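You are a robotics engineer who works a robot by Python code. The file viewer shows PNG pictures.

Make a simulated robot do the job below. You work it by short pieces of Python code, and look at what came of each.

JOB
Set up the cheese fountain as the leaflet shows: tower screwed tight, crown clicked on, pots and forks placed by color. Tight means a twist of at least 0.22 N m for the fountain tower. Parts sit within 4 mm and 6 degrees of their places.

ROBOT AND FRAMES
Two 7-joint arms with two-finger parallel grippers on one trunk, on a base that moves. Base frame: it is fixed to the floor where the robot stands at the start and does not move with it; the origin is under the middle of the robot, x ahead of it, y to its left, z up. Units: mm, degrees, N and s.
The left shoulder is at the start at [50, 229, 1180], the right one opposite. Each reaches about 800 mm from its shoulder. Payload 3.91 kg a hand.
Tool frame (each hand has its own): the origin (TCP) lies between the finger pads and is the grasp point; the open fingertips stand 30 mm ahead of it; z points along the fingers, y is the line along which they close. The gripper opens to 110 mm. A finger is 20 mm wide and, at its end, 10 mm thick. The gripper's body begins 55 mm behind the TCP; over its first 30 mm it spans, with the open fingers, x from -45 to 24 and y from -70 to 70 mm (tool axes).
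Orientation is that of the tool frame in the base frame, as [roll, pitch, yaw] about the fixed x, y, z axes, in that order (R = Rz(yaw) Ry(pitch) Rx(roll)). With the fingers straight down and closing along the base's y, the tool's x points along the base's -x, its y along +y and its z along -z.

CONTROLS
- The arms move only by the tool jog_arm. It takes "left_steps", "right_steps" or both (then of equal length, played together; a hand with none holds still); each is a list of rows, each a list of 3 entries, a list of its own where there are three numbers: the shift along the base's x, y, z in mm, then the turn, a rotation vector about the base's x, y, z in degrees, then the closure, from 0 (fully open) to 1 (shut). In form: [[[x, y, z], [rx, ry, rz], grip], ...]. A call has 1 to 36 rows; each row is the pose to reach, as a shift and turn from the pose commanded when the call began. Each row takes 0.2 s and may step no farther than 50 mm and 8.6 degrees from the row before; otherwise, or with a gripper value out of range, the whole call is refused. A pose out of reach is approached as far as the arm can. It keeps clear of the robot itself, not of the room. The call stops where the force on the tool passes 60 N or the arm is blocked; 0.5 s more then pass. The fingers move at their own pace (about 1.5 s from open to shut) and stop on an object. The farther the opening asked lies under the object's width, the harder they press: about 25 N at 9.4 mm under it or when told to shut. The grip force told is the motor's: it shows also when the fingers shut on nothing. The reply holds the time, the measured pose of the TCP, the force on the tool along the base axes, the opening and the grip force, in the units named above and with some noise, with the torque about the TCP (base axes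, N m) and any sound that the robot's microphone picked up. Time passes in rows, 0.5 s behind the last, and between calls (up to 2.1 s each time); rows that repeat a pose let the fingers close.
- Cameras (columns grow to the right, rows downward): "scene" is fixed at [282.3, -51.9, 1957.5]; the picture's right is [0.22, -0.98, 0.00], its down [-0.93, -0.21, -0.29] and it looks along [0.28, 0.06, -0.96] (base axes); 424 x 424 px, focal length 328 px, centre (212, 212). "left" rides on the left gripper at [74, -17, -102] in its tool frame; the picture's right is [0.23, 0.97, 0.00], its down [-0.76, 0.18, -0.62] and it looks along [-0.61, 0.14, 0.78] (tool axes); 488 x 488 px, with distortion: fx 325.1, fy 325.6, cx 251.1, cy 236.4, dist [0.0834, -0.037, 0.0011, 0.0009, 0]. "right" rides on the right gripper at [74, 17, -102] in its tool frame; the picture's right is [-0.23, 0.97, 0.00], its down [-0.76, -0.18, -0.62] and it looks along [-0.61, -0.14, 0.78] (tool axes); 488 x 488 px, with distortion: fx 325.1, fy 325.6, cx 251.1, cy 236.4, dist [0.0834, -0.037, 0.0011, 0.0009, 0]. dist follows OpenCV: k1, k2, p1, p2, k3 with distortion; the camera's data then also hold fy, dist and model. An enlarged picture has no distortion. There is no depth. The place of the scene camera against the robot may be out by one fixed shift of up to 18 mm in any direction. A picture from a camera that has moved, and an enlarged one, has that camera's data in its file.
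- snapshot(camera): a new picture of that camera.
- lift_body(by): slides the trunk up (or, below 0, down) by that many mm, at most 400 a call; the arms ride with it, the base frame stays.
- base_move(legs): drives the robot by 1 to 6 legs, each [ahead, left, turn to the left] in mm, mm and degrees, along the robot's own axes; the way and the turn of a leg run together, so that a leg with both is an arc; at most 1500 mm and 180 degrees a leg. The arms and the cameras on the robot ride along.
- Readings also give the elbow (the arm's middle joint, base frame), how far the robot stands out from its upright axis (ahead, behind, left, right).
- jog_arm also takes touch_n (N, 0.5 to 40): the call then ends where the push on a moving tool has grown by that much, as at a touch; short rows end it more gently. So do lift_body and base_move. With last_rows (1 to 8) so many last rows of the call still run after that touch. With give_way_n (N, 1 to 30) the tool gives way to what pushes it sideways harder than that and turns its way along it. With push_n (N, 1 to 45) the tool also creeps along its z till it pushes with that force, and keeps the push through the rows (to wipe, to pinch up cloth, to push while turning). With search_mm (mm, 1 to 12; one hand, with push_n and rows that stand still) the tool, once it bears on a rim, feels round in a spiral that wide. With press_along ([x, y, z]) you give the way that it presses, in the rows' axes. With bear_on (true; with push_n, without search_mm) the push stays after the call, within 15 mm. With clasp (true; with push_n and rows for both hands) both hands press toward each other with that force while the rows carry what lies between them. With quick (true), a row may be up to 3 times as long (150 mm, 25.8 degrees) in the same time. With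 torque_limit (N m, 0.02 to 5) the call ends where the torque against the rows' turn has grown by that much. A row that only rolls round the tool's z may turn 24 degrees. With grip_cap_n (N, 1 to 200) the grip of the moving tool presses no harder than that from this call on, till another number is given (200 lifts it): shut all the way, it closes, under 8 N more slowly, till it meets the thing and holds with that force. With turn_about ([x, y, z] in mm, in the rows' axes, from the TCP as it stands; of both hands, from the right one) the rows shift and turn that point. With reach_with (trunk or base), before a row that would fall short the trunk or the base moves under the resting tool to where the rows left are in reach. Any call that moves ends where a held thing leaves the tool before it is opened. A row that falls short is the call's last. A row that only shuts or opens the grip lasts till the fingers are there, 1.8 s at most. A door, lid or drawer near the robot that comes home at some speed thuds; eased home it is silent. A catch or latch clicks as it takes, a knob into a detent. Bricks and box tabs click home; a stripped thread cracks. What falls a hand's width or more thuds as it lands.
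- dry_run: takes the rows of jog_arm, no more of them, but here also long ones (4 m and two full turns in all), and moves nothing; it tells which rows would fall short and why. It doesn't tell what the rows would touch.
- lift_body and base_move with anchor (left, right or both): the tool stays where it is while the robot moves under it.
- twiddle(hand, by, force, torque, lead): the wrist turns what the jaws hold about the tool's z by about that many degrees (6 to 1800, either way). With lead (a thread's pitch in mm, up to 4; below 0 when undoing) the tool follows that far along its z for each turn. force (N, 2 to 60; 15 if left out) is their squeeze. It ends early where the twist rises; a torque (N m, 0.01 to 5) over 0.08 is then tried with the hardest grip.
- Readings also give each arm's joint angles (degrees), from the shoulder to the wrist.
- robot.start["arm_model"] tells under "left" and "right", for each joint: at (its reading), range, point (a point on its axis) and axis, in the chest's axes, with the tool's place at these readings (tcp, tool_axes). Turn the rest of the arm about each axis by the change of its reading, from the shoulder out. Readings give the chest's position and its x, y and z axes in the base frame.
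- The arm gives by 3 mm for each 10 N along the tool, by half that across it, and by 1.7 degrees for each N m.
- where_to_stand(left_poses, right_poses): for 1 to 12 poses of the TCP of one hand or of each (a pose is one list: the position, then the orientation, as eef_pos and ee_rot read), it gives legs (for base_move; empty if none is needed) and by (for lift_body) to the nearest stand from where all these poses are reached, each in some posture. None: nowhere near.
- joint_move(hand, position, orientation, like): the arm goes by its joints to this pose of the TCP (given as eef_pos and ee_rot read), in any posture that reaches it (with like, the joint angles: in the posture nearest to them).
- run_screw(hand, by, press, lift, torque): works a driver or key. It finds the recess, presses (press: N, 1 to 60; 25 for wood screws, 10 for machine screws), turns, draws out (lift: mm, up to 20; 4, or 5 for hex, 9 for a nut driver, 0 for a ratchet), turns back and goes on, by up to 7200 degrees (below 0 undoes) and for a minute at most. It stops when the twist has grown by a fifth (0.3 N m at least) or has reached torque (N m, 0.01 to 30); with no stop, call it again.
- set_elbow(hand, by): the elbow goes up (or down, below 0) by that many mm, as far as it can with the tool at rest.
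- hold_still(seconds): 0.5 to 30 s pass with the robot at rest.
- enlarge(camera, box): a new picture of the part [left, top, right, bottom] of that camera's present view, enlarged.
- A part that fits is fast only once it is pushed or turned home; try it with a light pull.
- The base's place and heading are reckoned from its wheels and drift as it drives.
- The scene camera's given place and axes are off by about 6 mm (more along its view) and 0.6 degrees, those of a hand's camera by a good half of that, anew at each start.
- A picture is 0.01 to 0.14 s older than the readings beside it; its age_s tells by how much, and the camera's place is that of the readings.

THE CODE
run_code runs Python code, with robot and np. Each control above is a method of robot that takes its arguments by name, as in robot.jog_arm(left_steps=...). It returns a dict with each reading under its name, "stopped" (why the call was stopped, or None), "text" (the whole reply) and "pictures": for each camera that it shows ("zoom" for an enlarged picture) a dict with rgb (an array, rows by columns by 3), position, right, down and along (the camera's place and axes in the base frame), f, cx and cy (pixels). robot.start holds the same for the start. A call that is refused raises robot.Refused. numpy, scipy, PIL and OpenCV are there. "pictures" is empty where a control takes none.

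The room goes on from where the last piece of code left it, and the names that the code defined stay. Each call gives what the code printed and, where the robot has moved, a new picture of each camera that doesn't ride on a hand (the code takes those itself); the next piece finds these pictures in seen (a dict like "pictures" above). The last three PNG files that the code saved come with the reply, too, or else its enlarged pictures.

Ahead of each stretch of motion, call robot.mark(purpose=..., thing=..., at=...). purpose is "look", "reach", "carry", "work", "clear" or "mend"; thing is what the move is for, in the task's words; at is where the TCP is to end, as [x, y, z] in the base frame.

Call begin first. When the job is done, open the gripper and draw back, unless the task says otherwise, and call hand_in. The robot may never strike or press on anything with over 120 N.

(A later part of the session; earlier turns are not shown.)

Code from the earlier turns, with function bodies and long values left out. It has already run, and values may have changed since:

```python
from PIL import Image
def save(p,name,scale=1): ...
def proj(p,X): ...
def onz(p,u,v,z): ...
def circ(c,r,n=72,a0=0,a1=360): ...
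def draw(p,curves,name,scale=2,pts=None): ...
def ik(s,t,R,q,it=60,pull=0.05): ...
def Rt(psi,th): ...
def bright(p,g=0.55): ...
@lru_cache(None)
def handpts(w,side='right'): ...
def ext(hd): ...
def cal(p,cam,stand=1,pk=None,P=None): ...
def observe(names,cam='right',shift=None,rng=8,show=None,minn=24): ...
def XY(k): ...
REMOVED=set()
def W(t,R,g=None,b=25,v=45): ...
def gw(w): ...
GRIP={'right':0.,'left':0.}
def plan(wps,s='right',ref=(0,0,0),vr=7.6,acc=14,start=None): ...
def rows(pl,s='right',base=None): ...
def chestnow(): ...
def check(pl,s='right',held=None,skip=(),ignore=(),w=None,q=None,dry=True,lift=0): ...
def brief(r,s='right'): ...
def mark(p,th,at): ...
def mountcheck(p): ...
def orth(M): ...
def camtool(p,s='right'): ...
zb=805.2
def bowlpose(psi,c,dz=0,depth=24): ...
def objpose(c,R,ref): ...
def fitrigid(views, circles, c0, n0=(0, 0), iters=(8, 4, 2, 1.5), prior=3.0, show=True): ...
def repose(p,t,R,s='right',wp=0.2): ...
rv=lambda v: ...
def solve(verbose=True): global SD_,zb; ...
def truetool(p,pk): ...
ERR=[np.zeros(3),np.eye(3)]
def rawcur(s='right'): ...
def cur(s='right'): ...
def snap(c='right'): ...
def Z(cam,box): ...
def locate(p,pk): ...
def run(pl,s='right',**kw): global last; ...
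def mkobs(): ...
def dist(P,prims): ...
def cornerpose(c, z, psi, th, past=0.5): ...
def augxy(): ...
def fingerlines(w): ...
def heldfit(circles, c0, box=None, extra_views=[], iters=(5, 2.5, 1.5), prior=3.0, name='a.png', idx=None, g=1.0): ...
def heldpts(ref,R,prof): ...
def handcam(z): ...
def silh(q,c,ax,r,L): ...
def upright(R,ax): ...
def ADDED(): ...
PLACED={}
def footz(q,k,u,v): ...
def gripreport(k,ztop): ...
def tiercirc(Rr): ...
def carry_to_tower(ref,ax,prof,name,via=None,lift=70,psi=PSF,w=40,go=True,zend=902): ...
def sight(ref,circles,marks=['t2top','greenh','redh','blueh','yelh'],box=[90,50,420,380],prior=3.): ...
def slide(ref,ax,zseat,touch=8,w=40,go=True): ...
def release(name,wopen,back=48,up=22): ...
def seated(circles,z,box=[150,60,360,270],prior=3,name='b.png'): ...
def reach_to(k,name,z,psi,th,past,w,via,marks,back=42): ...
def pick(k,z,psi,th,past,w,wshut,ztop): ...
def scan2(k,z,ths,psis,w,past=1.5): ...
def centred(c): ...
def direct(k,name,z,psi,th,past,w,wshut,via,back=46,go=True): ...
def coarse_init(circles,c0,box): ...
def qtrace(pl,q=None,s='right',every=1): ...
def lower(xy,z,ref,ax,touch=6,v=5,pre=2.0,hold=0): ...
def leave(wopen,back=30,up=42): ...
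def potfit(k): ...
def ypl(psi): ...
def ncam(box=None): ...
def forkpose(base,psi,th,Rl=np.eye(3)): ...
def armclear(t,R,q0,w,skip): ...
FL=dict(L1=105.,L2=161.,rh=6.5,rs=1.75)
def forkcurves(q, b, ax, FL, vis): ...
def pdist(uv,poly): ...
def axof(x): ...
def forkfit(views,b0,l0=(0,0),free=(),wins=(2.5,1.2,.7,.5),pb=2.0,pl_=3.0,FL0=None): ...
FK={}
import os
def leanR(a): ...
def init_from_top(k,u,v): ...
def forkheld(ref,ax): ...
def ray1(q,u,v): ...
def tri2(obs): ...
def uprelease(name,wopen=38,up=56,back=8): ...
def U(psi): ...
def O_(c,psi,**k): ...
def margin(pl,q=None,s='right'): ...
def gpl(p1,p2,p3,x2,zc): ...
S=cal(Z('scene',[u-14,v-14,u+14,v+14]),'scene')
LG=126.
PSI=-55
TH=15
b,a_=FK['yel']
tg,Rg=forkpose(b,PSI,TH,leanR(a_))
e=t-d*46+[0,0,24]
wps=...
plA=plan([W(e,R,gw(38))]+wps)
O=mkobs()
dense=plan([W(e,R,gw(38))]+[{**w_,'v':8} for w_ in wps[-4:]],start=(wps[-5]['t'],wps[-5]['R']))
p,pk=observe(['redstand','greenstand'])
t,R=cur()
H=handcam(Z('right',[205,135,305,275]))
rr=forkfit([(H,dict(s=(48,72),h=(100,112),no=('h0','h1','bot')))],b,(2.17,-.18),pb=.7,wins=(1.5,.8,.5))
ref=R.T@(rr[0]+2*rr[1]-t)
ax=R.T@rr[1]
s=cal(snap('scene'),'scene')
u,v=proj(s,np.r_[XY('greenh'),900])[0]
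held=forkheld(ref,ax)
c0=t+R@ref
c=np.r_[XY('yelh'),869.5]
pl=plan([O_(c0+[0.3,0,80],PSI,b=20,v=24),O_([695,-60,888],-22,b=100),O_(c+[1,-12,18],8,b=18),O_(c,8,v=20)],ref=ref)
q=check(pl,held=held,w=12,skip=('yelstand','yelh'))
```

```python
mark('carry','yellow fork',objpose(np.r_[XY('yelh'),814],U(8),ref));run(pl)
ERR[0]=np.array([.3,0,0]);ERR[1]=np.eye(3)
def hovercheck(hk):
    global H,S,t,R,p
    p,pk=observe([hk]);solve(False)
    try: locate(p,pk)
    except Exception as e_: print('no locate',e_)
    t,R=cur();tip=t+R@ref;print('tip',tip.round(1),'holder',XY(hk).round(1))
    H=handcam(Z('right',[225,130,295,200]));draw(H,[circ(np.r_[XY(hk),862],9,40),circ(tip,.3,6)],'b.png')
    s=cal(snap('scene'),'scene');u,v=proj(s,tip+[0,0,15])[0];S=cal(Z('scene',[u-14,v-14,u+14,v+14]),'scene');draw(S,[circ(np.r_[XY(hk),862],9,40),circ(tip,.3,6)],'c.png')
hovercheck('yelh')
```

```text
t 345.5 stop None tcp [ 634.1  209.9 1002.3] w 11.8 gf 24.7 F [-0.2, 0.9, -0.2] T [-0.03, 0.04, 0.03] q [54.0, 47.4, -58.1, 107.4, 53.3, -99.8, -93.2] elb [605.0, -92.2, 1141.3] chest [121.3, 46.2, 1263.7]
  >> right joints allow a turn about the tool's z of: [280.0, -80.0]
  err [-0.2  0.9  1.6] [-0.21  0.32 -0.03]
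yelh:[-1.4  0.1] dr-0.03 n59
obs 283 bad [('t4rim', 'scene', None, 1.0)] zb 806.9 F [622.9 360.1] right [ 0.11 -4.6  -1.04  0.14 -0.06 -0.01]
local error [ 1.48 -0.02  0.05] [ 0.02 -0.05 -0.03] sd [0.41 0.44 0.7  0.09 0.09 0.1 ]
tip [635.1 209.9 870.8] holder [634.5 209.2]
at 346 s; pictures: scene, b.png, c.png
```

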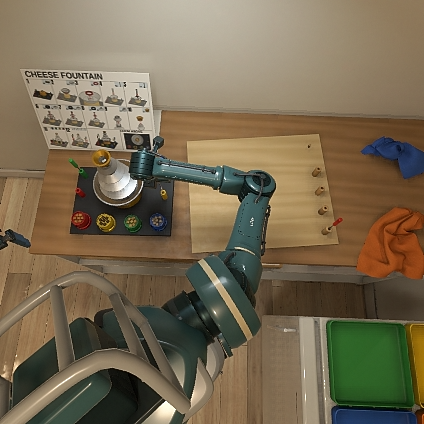

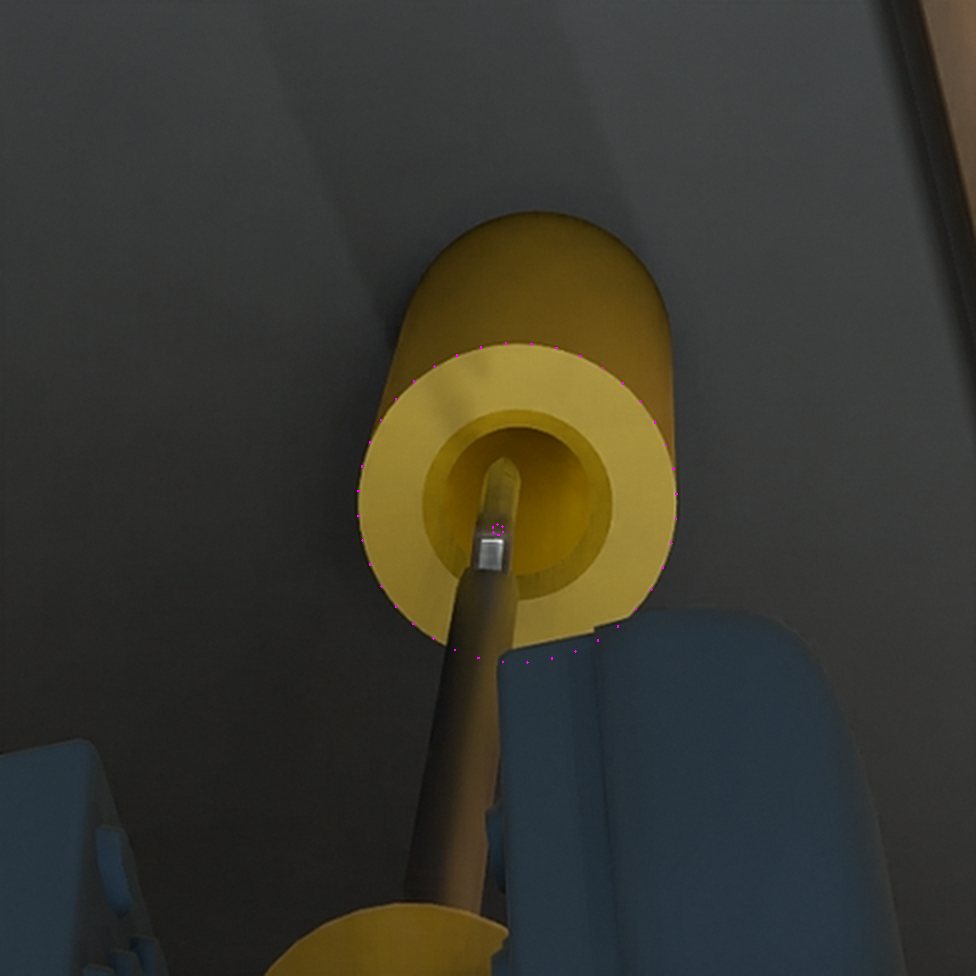

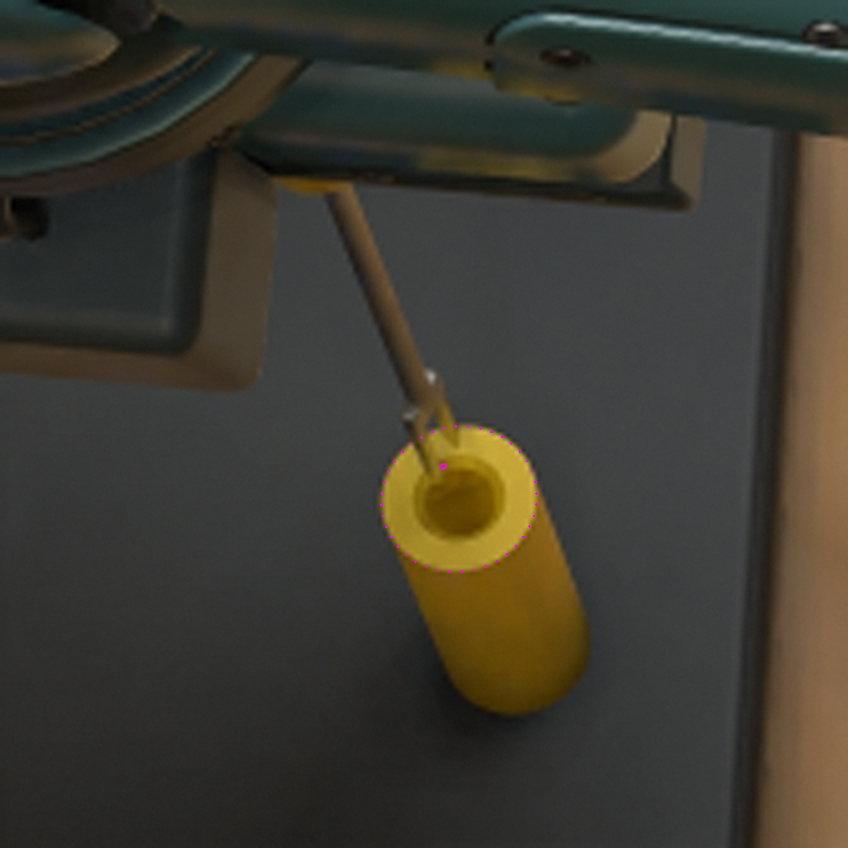

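```python
A_,e_=tri2([(H,504/2,463/2),(S,456/2,445/2)]);B_=np.array(onz(S,433/2,477/2,A_[2]));tip=(A_+B_)/2;print(tip.round(1),e_)
top=t+R@(ref+ax*138);tip[2]=(t+R@ref)[2];ref=R.T@(tip-t);ax=R.T@(top-tip);ax/=np.linalg.norm(ax)
lower(XY('yelh'),812.0,ref,ax,touch=4,pre=3)
p=snap();save(p,'a.png',2)
```

```text
[636.2 210.3 869.5] [0.06, 0.06]
t 348.9 stop stopped in row 13 (right hand): the force on the tool changed by as much as was asked; the commanded pose now lies on the row's line, as far along as the tool got tcp [634.2 209.  946. ] w 11.8 gf 25.1 F [0.3, -0.2, -0.8] T [-0.04, 0.03, 0.0] q [48.9, 46.6, -61.1, 103.9, 48.1, -92.6, -93.2] elb [597.9, -97.2, 1120.6] chest [121.2, 46.2, 1263.6]
  >> right joints allow a turn about the tool's z of: [320.0, -80.0] / stopped in row 13 (right hand): the force on the tool changed by as much as was asked; the commanded pose now lies on the row's line, as far along as the tool got
  err [1.1 0.2 2.5] [ 0.12 -0.37 -0.07]
bottom [636.5 209.6 814.5] tilt 0.38
at 349 s; pictures: scene, a.png
```

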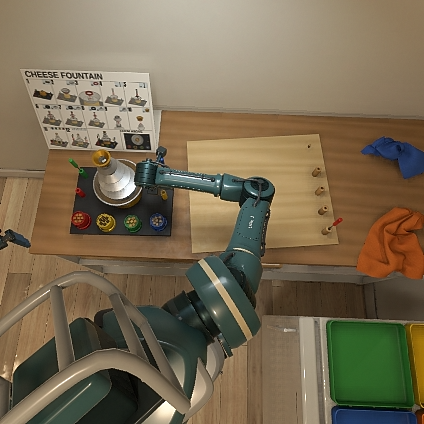

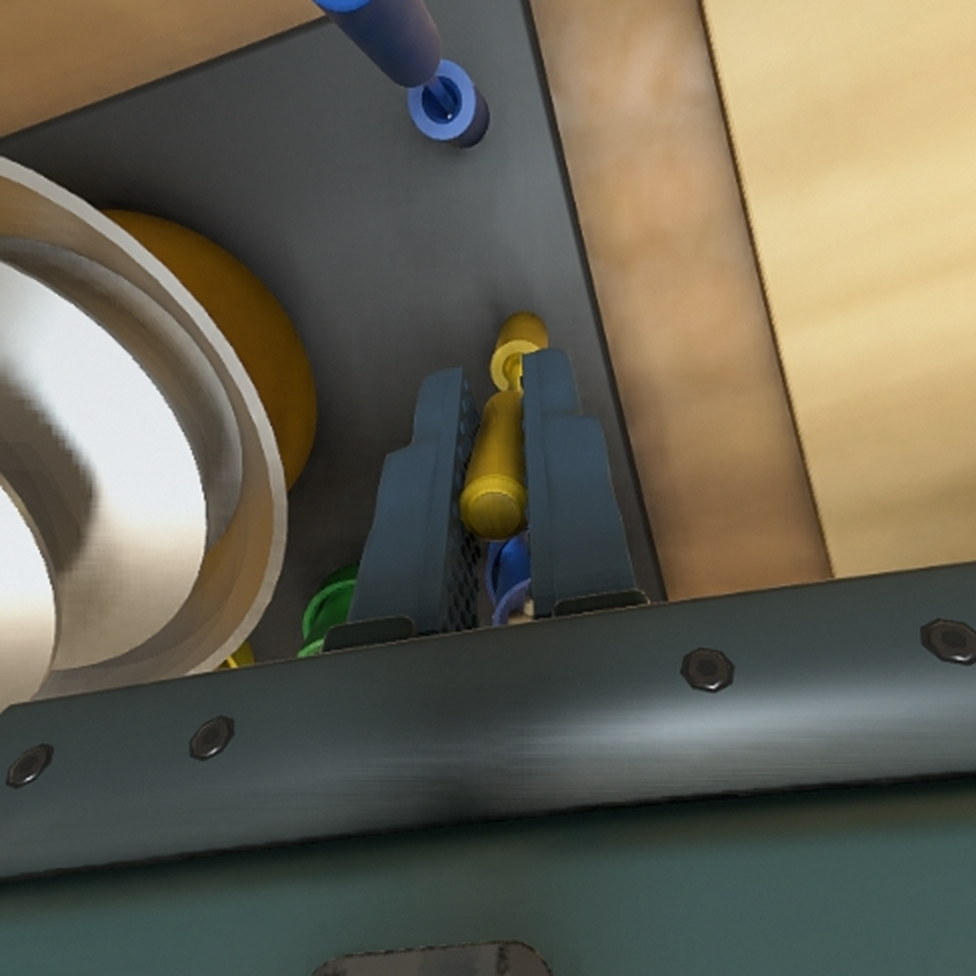

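```python
PLACED['yelfork2']=[(XY('yelh'),3,5,862,907),(XY('yelh'),10,12,907,961.5)]
b,a_=FK['red'];sv=(ref,ax,TH)
for TH,GT,LG,PSI in ((17,np.array([0,-.35,8.]),126.,-50),(28,np.array([0,-.35,9.]),123.,-60),(40,np.array([0,-.35,10.]),122.,-70)):
    tg,Rg=forkpose(b,PSI,TH,leanR(a_));ref=Rg.T@(b+2*a_-tg);ax=Rg.T@a_;c0=b+2*a_;c=np.r_[XY('redh'),869.5]
    c_,Rc_=chestnow();q=np.array([40,110,-92,100,80,-50,-80.])
    for _ in range(6): q,err,m=ik('right',Rc_.T@(tg-c_),Rc_.T@Rg,q,it=15,pull=0.01)
    for p1,p2,p3 in ((-25,20,40),(-10,35,50)):
        pl=plan([O_(c0+[0.3,0,78],PSI,b=20,v=24),O_([690,-70,884],p1,b=100),O_([575,160,882],p2,b=70),O_([497,320,882],p3,b=60),O_([515,440,884],p3,b=50),O_(c+[-7,-7,17],40,b=18),O_(c,40,v=20),O_(c-[0,0,56],40,v=20)],ref=ref,start=(tg,Rg))
        print(TH,p1,end=' ');check(pl,q=q,held=forkheld(ref,ax),w=12,skip=('redstand','redh','redfk'),ignore=('redfk',),dry=False)
ref,ax,TH=sv
```

```text
17 -25 30 rows; ik err 0.0 margin 9 q_end [  71.   -7.  -74.   33.   52.  -72. -133.] elbow [ 483.  171. 1168.] | held/bluepot2:20.0@17 held/greenpot2:20.0@19 held/yelpot2:20.8@21 held/bowl:29.0@21 held/redpot2:34.2@23 body/tower2:38.6@29
17 -10 30 rows; ik err 0.0 margin 12 q_end [  70.   -7.  -72.   33.   50.  -72. -133.] elbow [ 482.  171. 1166.] | held/bluepot2:20.0@17 held/greenpot2:20.0@19 held/yelpot2:20.8@21 held/bowl:29.0@21 held/redpot2:34.2@23 body/tower2:36.9@22
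28 -25 29 rows; ik err 0.0 margin 8 q_end [  66.   -0.  -74.   50.   38.  -70. -121.] elbow [ 503.  143. 1141.] | held/bluepot2:20.0@17 held/greenpot2:20.0@18 held/yelpot2:20.7@20 held/bowl:29.5@20 held/redpot2:33.1@22 body/tower2:37.5@28
28 -10 30 rows; ik err 0.0 margin 6 q_end [  65.   -1.  -71.   50.   35.  -71. -122.] elbow [ 501.  143. 1137.] | held/bluepot2:20.0@17 held/greenpot2:20.0@19 held/yelpot2:20.8@21 held/bowl:29.1@21 held/redpot2:34.1@23 body/tower2:37.5@29
40 -25 29 rows; ik err 0.0 margin 4 q_end [  61.    3.  -75.   60.   22.  -68. -111.] elbow [ 509.  123. 1118.] | held/bluepot2:20.0@17 held/greenpot2:20.0@18 held/yelpot2:20.7@20 held/bowl:29.5@20 held/redpot2:33.1@22 body/tower2:35.9@28
40 -10 31 rows; ik err 0.0 margin 1 q_end [  59.    3.  -72.   60.   19.  -69. -113.] elbow [ 505.  122. 1111.] | held/bluepot2:20.0@18 held/greenpot2:20.0@20 held/yelpot2:20.8@22 held/bowl:29.1@22 held/redpot2:34.0@24 body/tower2:35.9@30
at 349 s; pictures: none, as the robot has not moved
```

```python
GT=np.array([0,-.35,8.]);LG=126.;PSI=-35;TH=17
tg,Rg=forkpose(b,PSI,TH,leanR(a_))
t,R=cur();d=R[:,2]*[1,1,0];d/=np.linalg.norm(d);e=t-d*6+[0,0,62]
wps=[W([665,-90,1005],Rt(-15,16),gw(34),b=100),W(tg+a_*66+[0,12,0],Rg,gw(34),b=28),W(tg+a_*30,Rg,gw(32),b=10,v=30),W(tg,Rg,gw(28),v=20)]
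g0=GRIP['right'];GRIP['right']=gw(38);plA=plan(wps,start=(e,R));dense=plan([{**w_,'v':6} for w_ in wps],start=(e,R));GRIP['right']=g0
qtrace(plA,every=3);check(plA,skip=('redfk',))
O=mkobs()
for k in ('yelfork2','redfk'): print(k,min(round(float(dist(np.r_[handpts(int(round(55*(1-g)))*2)]@R_.T+t_,O[k])),1) for t_,R_,g in dense))
```

```text
0 [ 631.  200. 1008.] [  54.   49.  -58.  110.   54. -100.  -91.] 0.0 15
3 [ 642.  100. 1007.] [ 48.  69. -57. 122.  59. -93. -86.] 0.0 22
6 [ 657.  -30. 1006.] [ 39.  98. -59. 129.  66. -72. -84.] 0.0 15
9 [ 660. -161. 1005.] [ 36. 120. -73. 127.  71. -49. -90.] 0.0 17
12 [ 651. -291. 1006.] [  36.  131.  -89.  117.   85.  -33. -107.] 0.0 16
15 [ 644. -378.  968.] [  40.  128. -103.  104.   95.  -25. -121.] 0.0 19
17 [ 643. -378.  940.] [  39.  123. -106.  102.   91.  -21. -116.] 0.0 24
18 rows; ik err 0.0 margin 14 q_end [  39.  123. -106.  102.   91.  -21. -116.] elbow [ 445. -337. 1379.] | fing/yelfork2:14.6@1 body/redfk:38.0@17 fing/redstand:51.9@17 fing/bluefork2:54.0@1 fing/yelstand:65.1@17 body/tower2:71.3@0
dry: every row is in reach
yelfork2 14.6
redfk 4.8
at 349 s; pictures: scene
```

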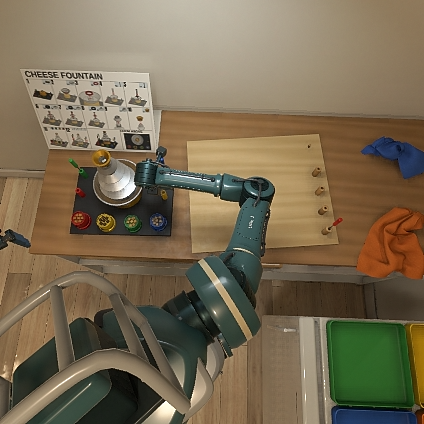

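```python
PSI=-45;tg,Rg=forkpose(b,PSI,TH,leanR(a_))
uprelease('yellow fork',38,up=62,back=6)
ERR[0]=np.array([.4,-.2,0]);ERR[1]=np.eye(3)
pl=plan([W([665,-90,1006],Rt(-18,16),gw(36),b=100),W(tg+a_*70+[0,5,0],Rg,gw(36),b=26),W(tg+a_*30,Rg,gw(34),b=10,v=30),W(tg,Rg,gw(28),v=20)]);check(pl,skip=('redfk',))
mark('reach','red fork',tg);run(pl+[(tg,Rg,gw(2))])
p,pk=observe(['yelstand','greenstand']);solve(False)
try: locate(p,pk)
except Exception as e_: print('no locate',e_)
t,R=cur();print('axis point in tool',(R.T@(b+a_*LG-t)).round(1))
H=handcam(Z('right',[205,135,305,275]))
rr=forkfit([(H,dict(s=(48,66),h=(100,112),no=('h0','h1','bot','s1')))],b,(2.1,-.3),pb=.7,wins=(1.5,.8,.5))
draw(bright(H,.7),list(forkcurves(H,*rr,dict(s=(48,66))).values()),'a.png')
ref=R.T@(rr[0]+2*rr[1]-t);ax=R.T@rr[1];print(ref.round(2),ax.round(4))
s=cal(snap('scene'),'scene');u,v=proj(s,np.r_[XY('yelh')+[35,8],900])[0];save(Z('scene',[u-26,v-26,u+26,v+26]),'b.png',2)
```

```text
t 350.7 stop None tcp [ 627.2  209.4 1007. ] w 37.6 gf 0.1 F [0.5, 0.6, 0.8] T [-0.02, 0.03, 0.01] q [54.0, 47.5, -57.8, 109.2, 53.6, -101.0, -91.9] elb [606.9, -93.5, 1139.1] chest [121.2, 46.2, 1263.7]
  >> right joints allow a turn about the tool's z of: [280.0, -80.0]
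  err [-1.1  1.2 -1. ] [-0.  0.  0.]
18 rows; ik err 0.0 margin 15 q_end [  38.  122. -104.  102.   88.  -24. -102.] elbow [ 450. -335. 1378.] | fing/yelfork2:13.8@1 body/redfk:38.0@17 fing/redstand:51.9@17 fing/bluefork2:55.2@1 fing/yelstand:65.1@17 body/tower2:70.4@0
dry: every row is in reach
t 355.3 stop None tcp [ 643.4 -377.   941. ] w 12.1 gf 24.4 F [-0.4, 0.3, 0.4] T [0.01, -0.02, -0.01] q [39.6, 122.8, -104.5, 102.2, 87.6, -25.4, -102.8] elb [447.9, -337.0, 1373.9] chest [121.2, 46.2, 1263.2]
  >> right joints allow a turn about the tool's z of: [280.0, -60.0]
  err [0.8 0.4 0.6] [0.05 0.08 0.24]
yelstand:[0.6 0.7] dr0.03 n71 | greenstand:[0.8 0.9] dr0.04 n47
obs 285 bad [('t4rim', 'scene', None, 1.0)] zb 806.9 F [622.9 360.1] right [ 0.11 -4.6  -1.04  0.14 -0.05 -0.01]
local error [-0.29 -0.47 -0.58] [-0.11  0.07 -0.16] sd [0.37 0.4  0.44 0.09 0.09 0.07]
axis point in tool [ 0.  -0.2  8.1]
foot [ 642.7 -378.1  806.7] lean [ 0.91 -0.13] top [ 645.1 -378.5  956.2] {} inl 63 / 75
[-34.39  -2.47 127.1 ] [ 0.2751  0.0146 -0.9613]
at 355 s; pictures: scene, a.png, b.png
```

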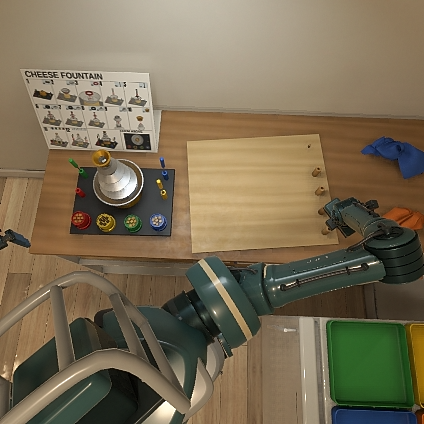

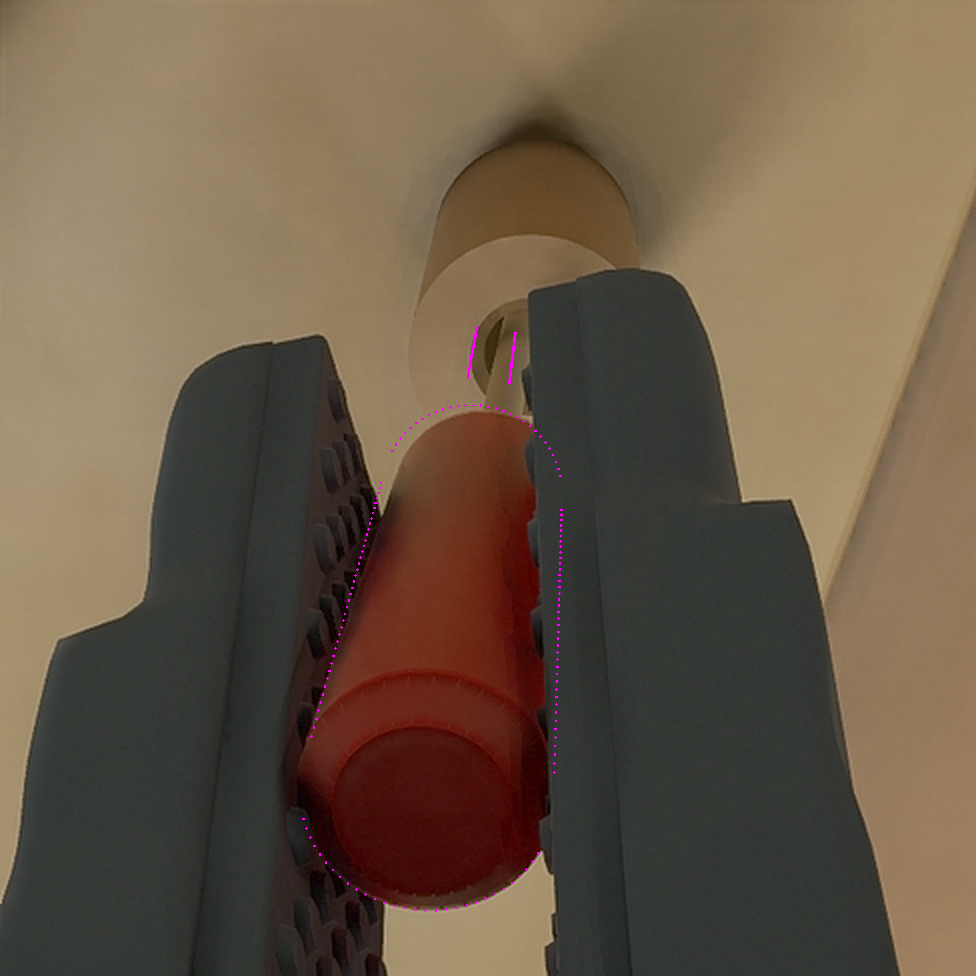

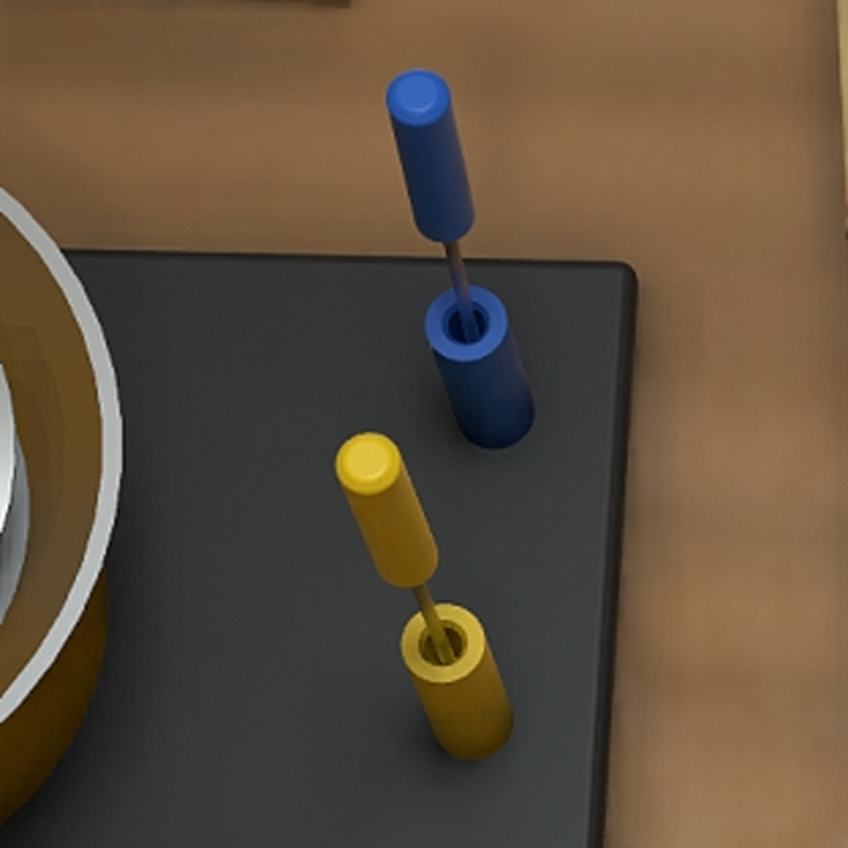

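```python
ref=R.T@(b+2*a_-t);ax=R.T@a_;print(ref.round(2),ax.round(4))
draw(bright(H,.7),list(forkcurves(H,b,a_,FL,dict(s=(48,66))).values()),'a.png')
PLACED.pop('redfk');held=forkheld(ref,ax);c0=t+R@ref;c=np.r_[XY('redh'),869.5]
pl=plan([O_(c0+[0.3,0,80],PSI,b=20,v=24),O_([675,-80,886],-12,b=100),O_([570,155,884],32,b=70),O_([494,320,884],46,b=60),O_([512,440,885],46,b=50),O_(c+[-7,-7,17],40,b=18),O_(c,40,v=20)],ref=ref)
q=check(pl,held=held,w=12,skip=('redstand','redh'));print([ (t_+R_@ref-c0).round(1).tolist() for t_,R_,g in pl[:6]])
O=mkobs()
for k in ('yelfork2','greenfork2','tower2'): print(k,min(round(float(dist(np.r_[held,handpts(12)[0],handpts(12)[1]]@R_.T+t_,O[k])),1) for t_,R_,g in pl))
check(plan([O_(c-[0,0,57],40)],start=pl[-1][:2]),q=q,w=38,dry=False)
```

```text
[-36.07  -0.55 126.69] [ 0.2912  0.0027 -0.9566]
27 rows; ik err 0.0 margin 10 q_end [  75.   -4.  -71.   41.   52.  -80. -131.] elbow [ 499.  167. 1187.] | held/bluepot2:22.0@17 held/greenpot2:22.0@19 held/yelpot2:22.5@21 held/bowl:32.1@21 held/redpot2:36.7@22 body/tower2:41.5@22
dry: every row is in reach
[[0.0, 0.0, 8.6], [0.1, 0.0, 29.4], [0.2, 0.0, 52.7], [1.1, 7.2, 76.8], [5.6, 45.5, 79.6], [10.6, 89.2, 79.2]]
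yelfork2 60.2
greenfork2 44.1
tower2 41.5
4 rows; ik err 0.0 margin 16 q_end [  71.   -7.  -74.   33.   52.  -72. -133.] elbow [ 482.  172. 1168.] | body/tower2:38.8@3 fing/greenfork2:39.2@0 fing/bowl:39.4@3 arm/tower2:44.5@3 fing/redh:52.2@3 fing/tower2:60.0@3
at 355 s; pictures: scene, a.png
```

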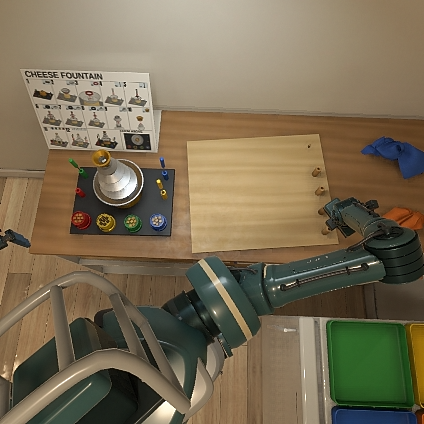

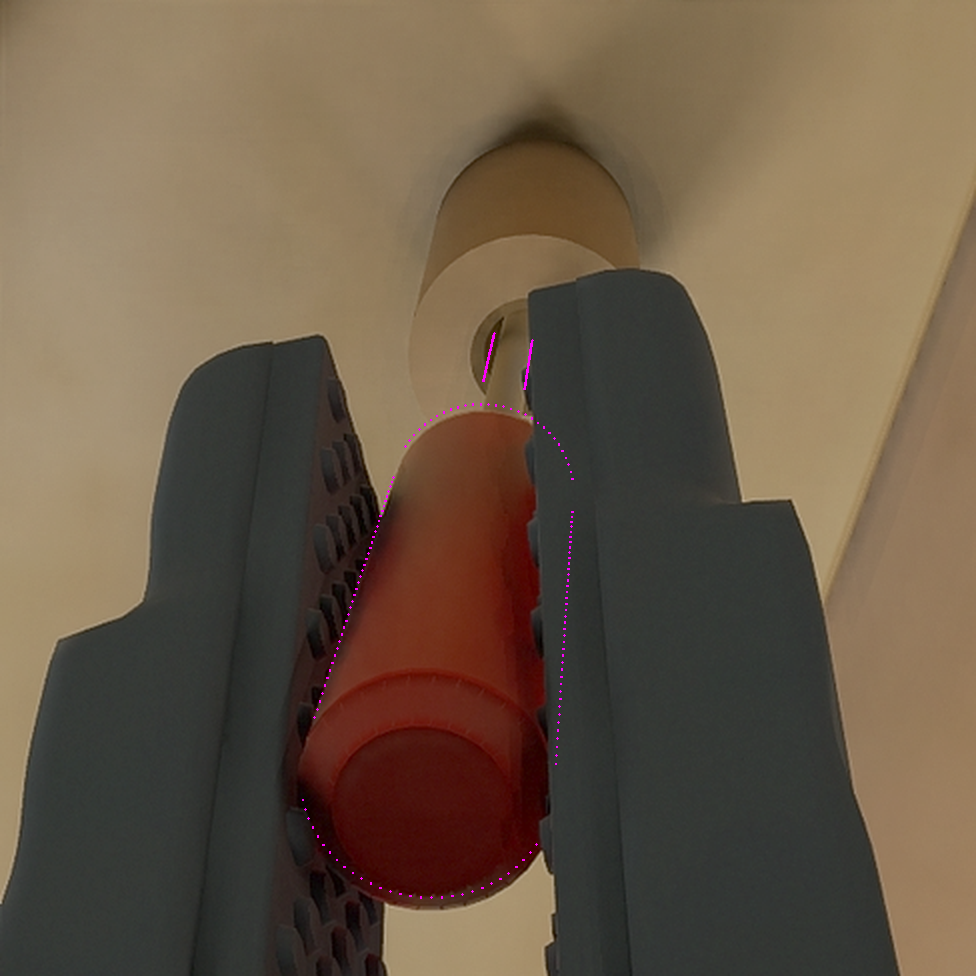

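```python
mark('carry','red fork',objpose(np.r_[XY('redh'),814],U(40),ref));run(pl)
ERR[0]=np.array([.3,0,0]);ERR[1]=np.eye(3)
hovercheck('redh')
```

```text
t 361.1 stop None tcp [ 569.5  500.8 1002.1] w 12.1 gf 24.5 F [0.0, -0.3, 0.2] T [-0.01, 0.0, 0.0] q [72.2, -4.6, -63.8, 41.6, 45.4, -82.4, -132.6] elb [493.6, 163.3, 1176.6] chest [122.3, 46.8, 1260.5]
  >> right joints allow a turn about the tool's z of: [320.0, -40.0]
  err [-1.3 -0.6  0.3] [-0.13  0.49 -0.03]
redh:[-0.1  0.8] dr-0.01 n63
obs 286 bad [('t4rim', 'scene', None, 1.0)] zb 806.9 F [622.9 360.1] right [ 0.11 -4.6  -1.03  0.14 -0.05 -0.01]
local error [ 0.23 -0.68 -0.09] [-0.07 -0.06 -0.05] sd [0.43 0.45 0.7  0.09 0.09 0.1 ]
tip [570.6 501.6 870.3] holder [572.2 502.7]
at 361 s; pictures: scene, b.png, c.png
```

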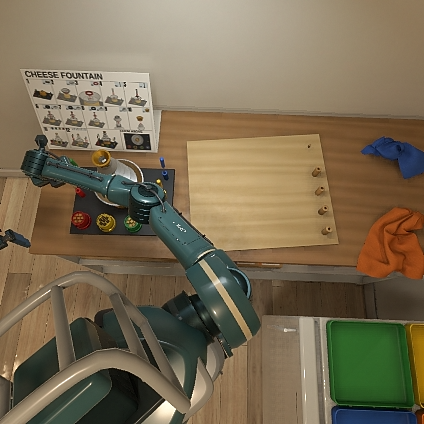

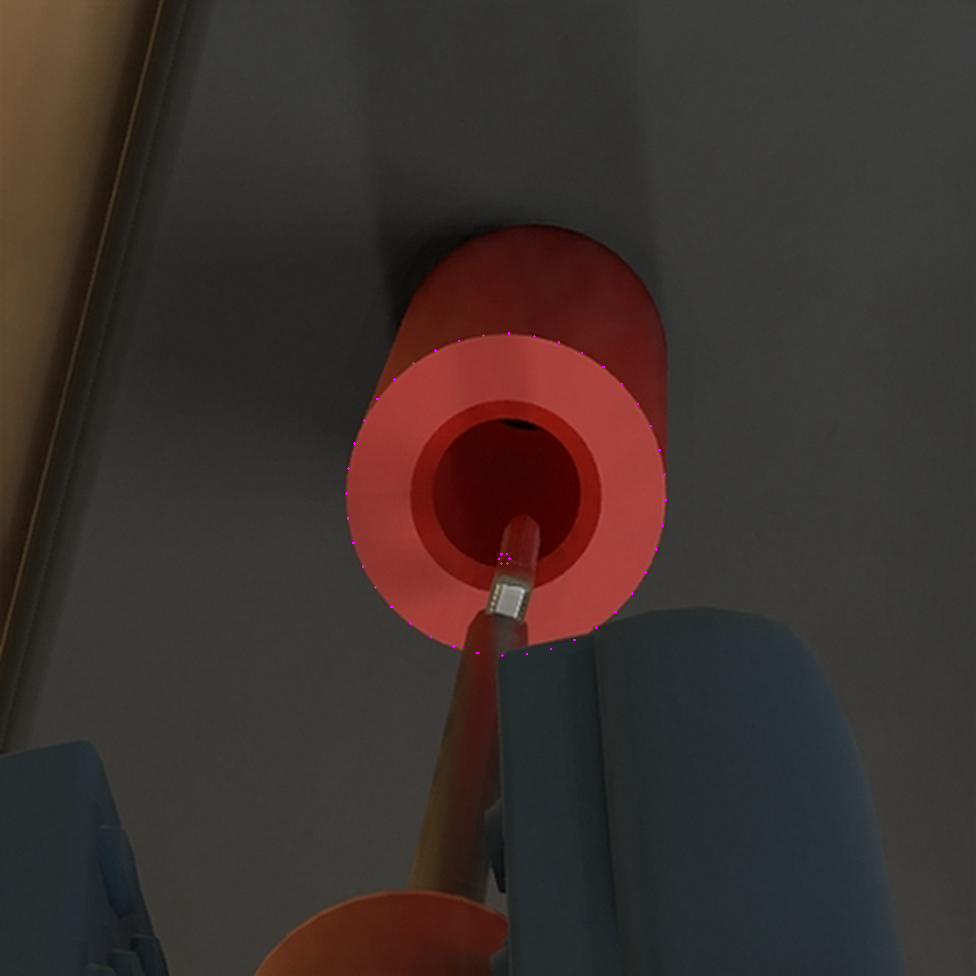

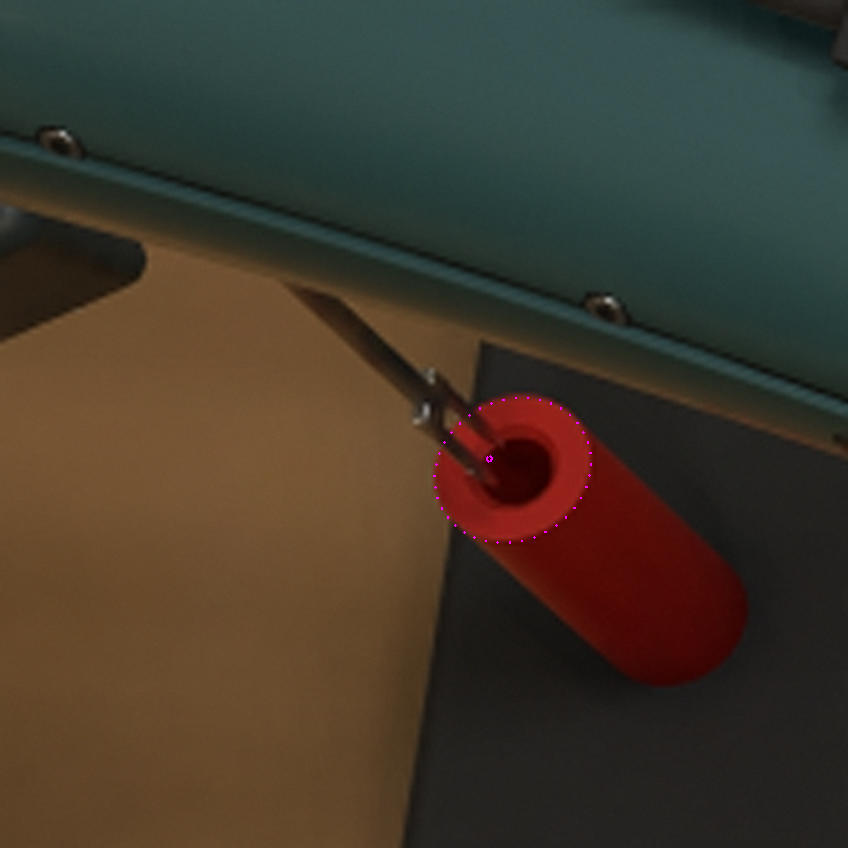

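```python
A_,e_=tri2([(H,525/2,520/2),(S,500/2,447/2)]);B_=np.array(onz(S,495/2,484/2,A_[2]));tip=(A_+B_)/2;print(tip.round(1),e_)
top=t+R@(ref+ax*138);ref=R.T@(tip-t);ax=R.T@(top-tip);ax/=np.linalg.norm(ax)
lower(XY('redh')+[-.7,-.2],811.8,ref,ax,touch=4,pre=2)
p=snap();save(p,'a.png',2)
```

```text
[570.5 501.1 868.9] [0.07, 0.07]
t 363.9 stop None tcp [570.7 501.6 945.7] w 12.1 gf 25.1 F [0.0, 1.2, -0.1] T [0.0, 0.02, -0.04] q [68.5, -7.7, -65.1, 33.4, 43.3, -74.4, -134.5] elb [475.9, 172.3, 1158.8] chest [122.1, 46.8, 1260.5]
  >> right joints allow a turn about the tool's z of: [320.0, -40.0]
  err [1.1 0.1 0.8] [-0.28 -0.22 -0.12]
bottom [573.1 501.9 812.6] tilt 0.35
at 364 s; pictures: scene, a.png
```

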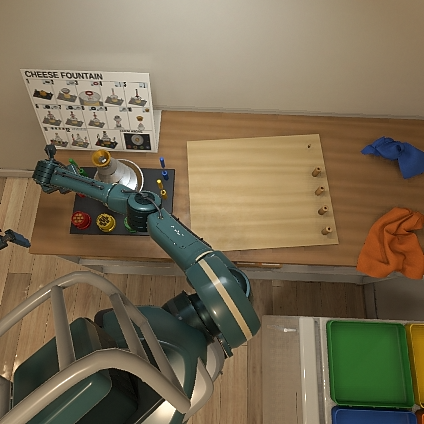

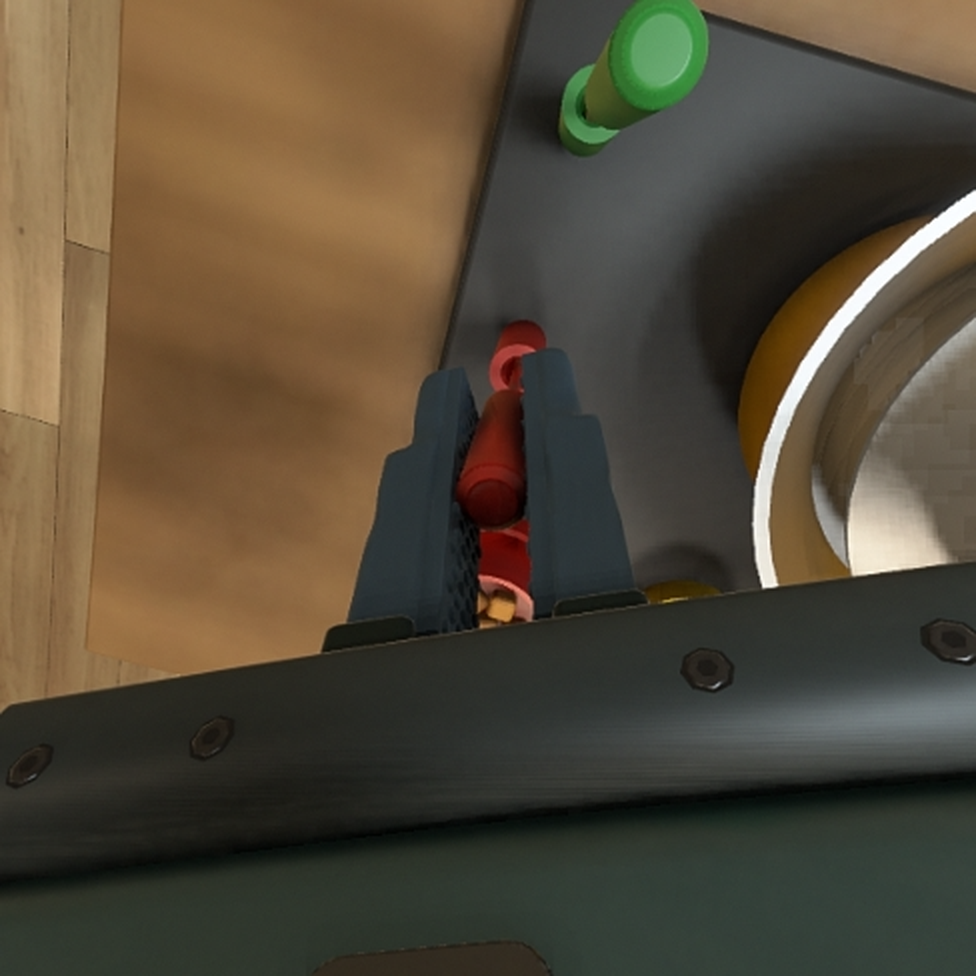

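```python
PLACED['redfork2']=[(XY('redh'),3,5,862,907),(XY('redh'),10,12,907,961.5)]
t,R=cur();d=R[:,2]*[1,1,0];d/=np.linalg.norm(d)
g0=GRIP['right'];GRIP['right']=gw(42)
pl=plan([W(t-d*48+[0,0,34],R,gw(42),b=20,v=32),W([488,400,985],Rt(42,20),gw(50),b=50),W([495,290,985],Rt(42,20),gw(70),b=60),W([570,120,995],Rt(30,18),gw(100),b=60),W([650,0,1005],Rt(15,17),0.0)]);GRIP['right']=g0
qtrace(pl,every=3);check(pl,skip=('redfork2',))
O=mkobs()
for k in ('redfork2','yelfork2','tower2'): print(k,[round(float(dist(np.r_[handpts(int(round(55*(1-g)))*2)]@R_.T+t_,O[k]))) for t_,R_,g in pl])
```

```text
0 [565. 496. 951.] [  68.   -5.  -66.   40.   43.  -77. -132.] 0.0 18
3 [505. 426. 983.] [  63.   10.  -70.   80.   43.  -92. -114.] 0.0 23
6 [499. 296. 986.] [  57.   32.  -72.  114.   45.  -97. -103.] 0.0 18
9 [547. 172. 992.] [ 53.  57. -69. 131.  50. -91. -99.] 0.0 13
12 [ 613.   56. 1000.] [  48.   85.  -65.  134.   58.  -76. -103.] 0.0 10
15 [ 650.    0. 1005.] [  47.   96.  -66.  131.   64.  -67. -106.] 0.0 13
16 rows; ik err 0.0 margin 9 q_end [  47.   96.  -66.  131.   64.  -67. -106.] elbow [ 541. -296. 1278.] | fing/bowl:38.3@0 body/tower2:39.3@0 fing/tower2:42.6@4 body/redfork2:44.0@0 arm/tower2:46.0@0 fing/greenfork2:46.7@0
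dry: every row is in reach
redfork2 [9, 12, 32, 70, 107, 139, 171, 202, 232, 265, 299, 335, 371, 401, 421, 429]
yelfork2 [214, 210, 203, 187, 169, 139, 102, 68, 53, 67, 69, 66, 81, 106, 124, 132]
tower2 [39, 46, 47, 46, 43, 40, 51, 69, 93, 109, 131, 158, 189, 217, 235, 243]
at 364 s; pictures: scene
```

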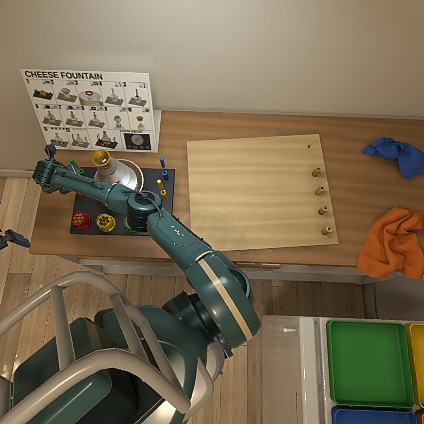

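```python
mark('clear','red fork',[650,0,1005])
run([(t,R,gw(42))]+pl)
s=snap('scene');save(s,'a.png',2)
SZ=Z('scene',[58,132,182,244]);save(SZ,'b.png',2)
```

```text
t 368.1 stop None tcp [6.4910e+02 2.0000e-01 1.0036e+03] w 107.7 gf 0.1 F [-0.3, 1.0, -0.7] T [0.01, 0.01, 0.01] q [32.3, 97.7, -52.8, 130.8, 63.9, -64.4, -105.2] elb [538.6, -290.9, 1291.8] chest [122.3, 46.8, 1260.5]
  >> right joints allow a turn about the tool's z of: [270.0, -70.0]
  err [-0.7 -0.5 -1.5] [ 0.44 -0.13  0.1 ]
at 368 s; pictures: scene, a.png, b.png
```

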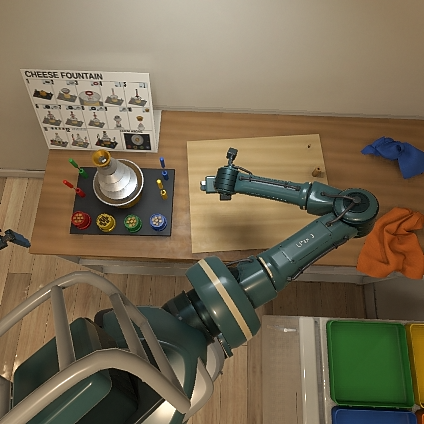

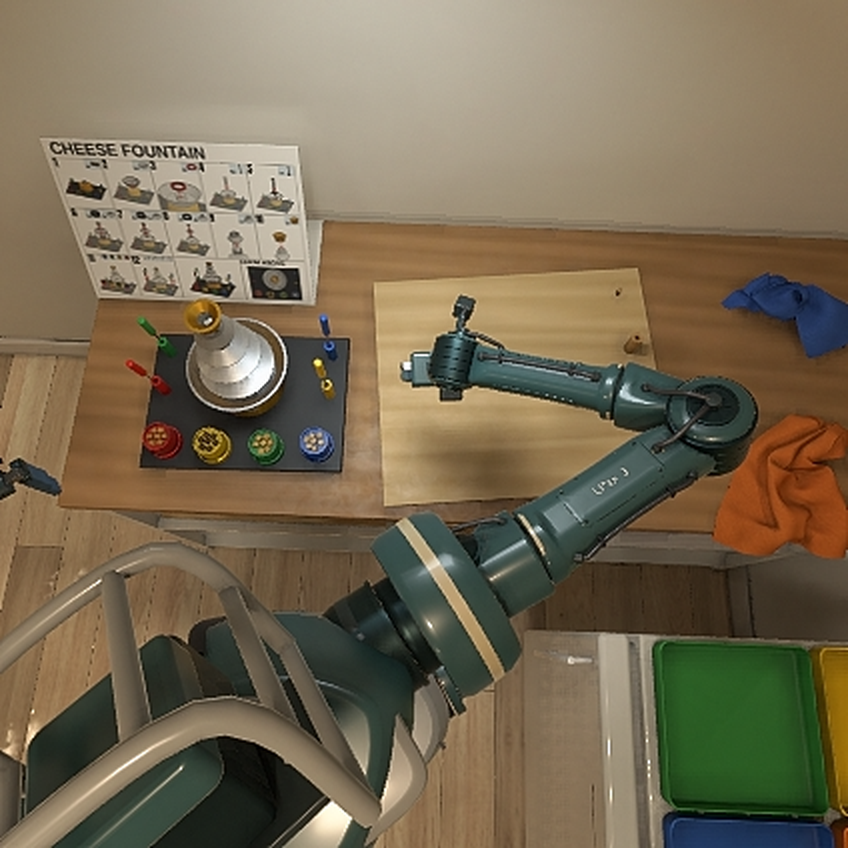

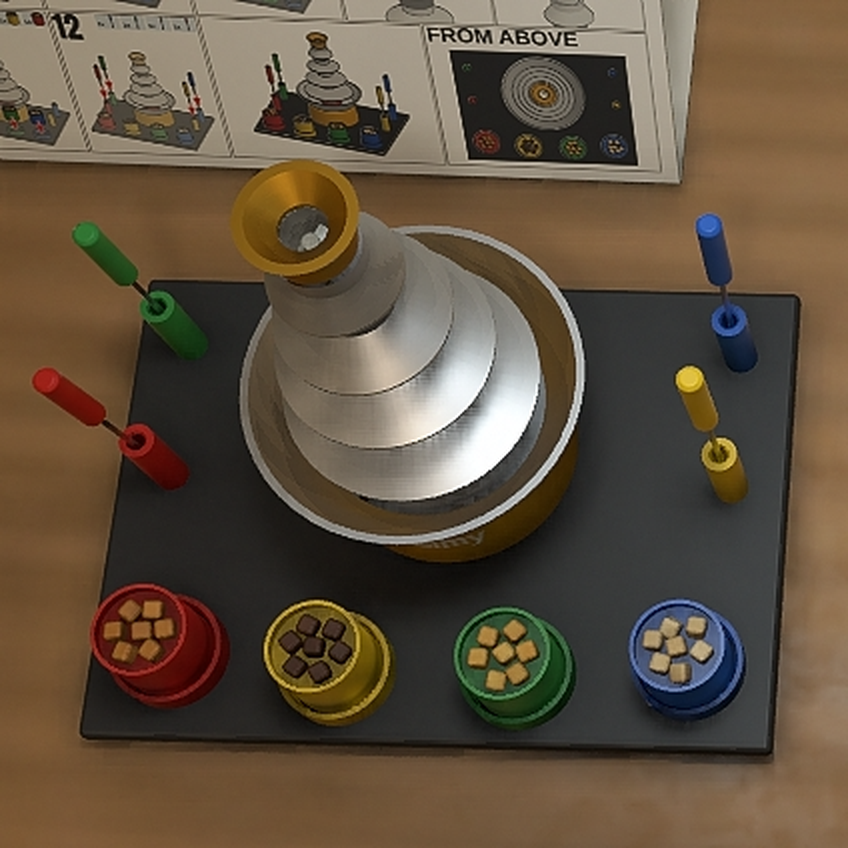

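```python
s=cal(snap('scene'),'scene');q0=cal(SZ,'scene');ims=[];sc=q0['rgb'].shape[0]/848
for k,(u,v) in dict(blue=(709,224),green=(85,233),yel=(690,378),red=(46,378)).items():
    hx=XY(k+'h');top=np.array(onz(q0,u*sc,v*sc,811.9+149.5));l0=np.degrees(np.arctan((top[:2]-hx)/149.5))
    uu,vv=proj(s,np.r_[hx,905])[0];q=cal(Z('scene',[uu-18,vv-18,uu+18,vv+18]),'scene')
    print(k,end=' ');r=forkfit([(q,dict(s=(58,80)))],np.r_[hx,811.9],l0,pb=.8,wins=(2,1.2,.7,.5))
    print('   tip off',(r[0][:2]-hx).round(1),'lean',round(np.degrees(np.arccos(r[1][2])),2),'mid off',np.linalg.norm((r[0]+r[1]*75)[:2]-hx).round(1))
    draw(q,list(forkcurves(q,*r,dict(s=(58,80))).values())+[circ(np.r_[hx,862],9,40)],'t.png');ims.append(np.array(Image.open('t.png').resize((600,600),Image.LANCZOS)))
Image.fromarray(np.vstack([np.hstack(ims[:2]),np.hstack(ims[2:])])).save('a.png');ims=[]
for k in ('blue','green','yel','red'):
    hx=XY(k+'ring');uu,vv=proj(s,np.r_[hx,845])[0];q=cal(Z('scene',[uu-14,vv-14,uu+14,vv+14]),'scene')
    c,Rm,cv=fitrigid([(q,[0])],[(46,24.0)],np.r_[hx,811.8],iters=(12,6,3),prior=.3,show=False);tp=c+Rm[:,2]*46
    d_=tp-q['position'];tp=q['position']+d_*(857.8-q['position'][2])/d_[2]
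    print(k,'pot offset',(tp[:2]-hx).round(1));draw(q,cv+[circ(np.r_[hx,825.9],29,60)],'t.png');ims.append(np.array(Image.open('t.png').resize((500,500),Image.LANCZOS)))
Image.fromarray(np.vstack([np.hstack(ims[:2]),np.hstack(ims[2:])])).save('b.png');os.remove('t.png')
F=XY('F');draw(q0,[circ(np.r_[F,1083.5],27.2,60),circ(np.r_[F,899.8],86,120)],'c.png')
```

```text
blue foot [707.4 225.7 811.9] lean [ 2.9  -0.98] top [714.9 223.2 961.2] {} inl 204 / 218
   tip off [-0.6  1. ] lean 3.06 mid off 3.2
green foot [647.  518.6 811.9] lean [-2.43 -1.9 ] top [640.7 513.7 961.2] {} inl 160 / 218
   tip off [1.5 0.3] lean 3.08 mid off 2.7
yel foot [635.  209.5 811.9] lean [0.3 0.2] top [635.7 210.  961.4] {} inl 196 / 216
   tip off [0.4 0.3] lean 0.36 mid off 1.0
red foot [574.  503.4 811.9] lean [-3.53  0.63] top [564.8 505.1 961.1] {} inl 148 / 225
   tip off [1.8 0.7] lean 3.59 mid off 3.2
blue pot offset [-1.3 -1.1]
green pot offset [-1.  -1.4]
yel pot offset [0.8 1.1]
red pot offset [0.4 1.4]
at 368 s; pictures: a.png, b.png, c.png
```

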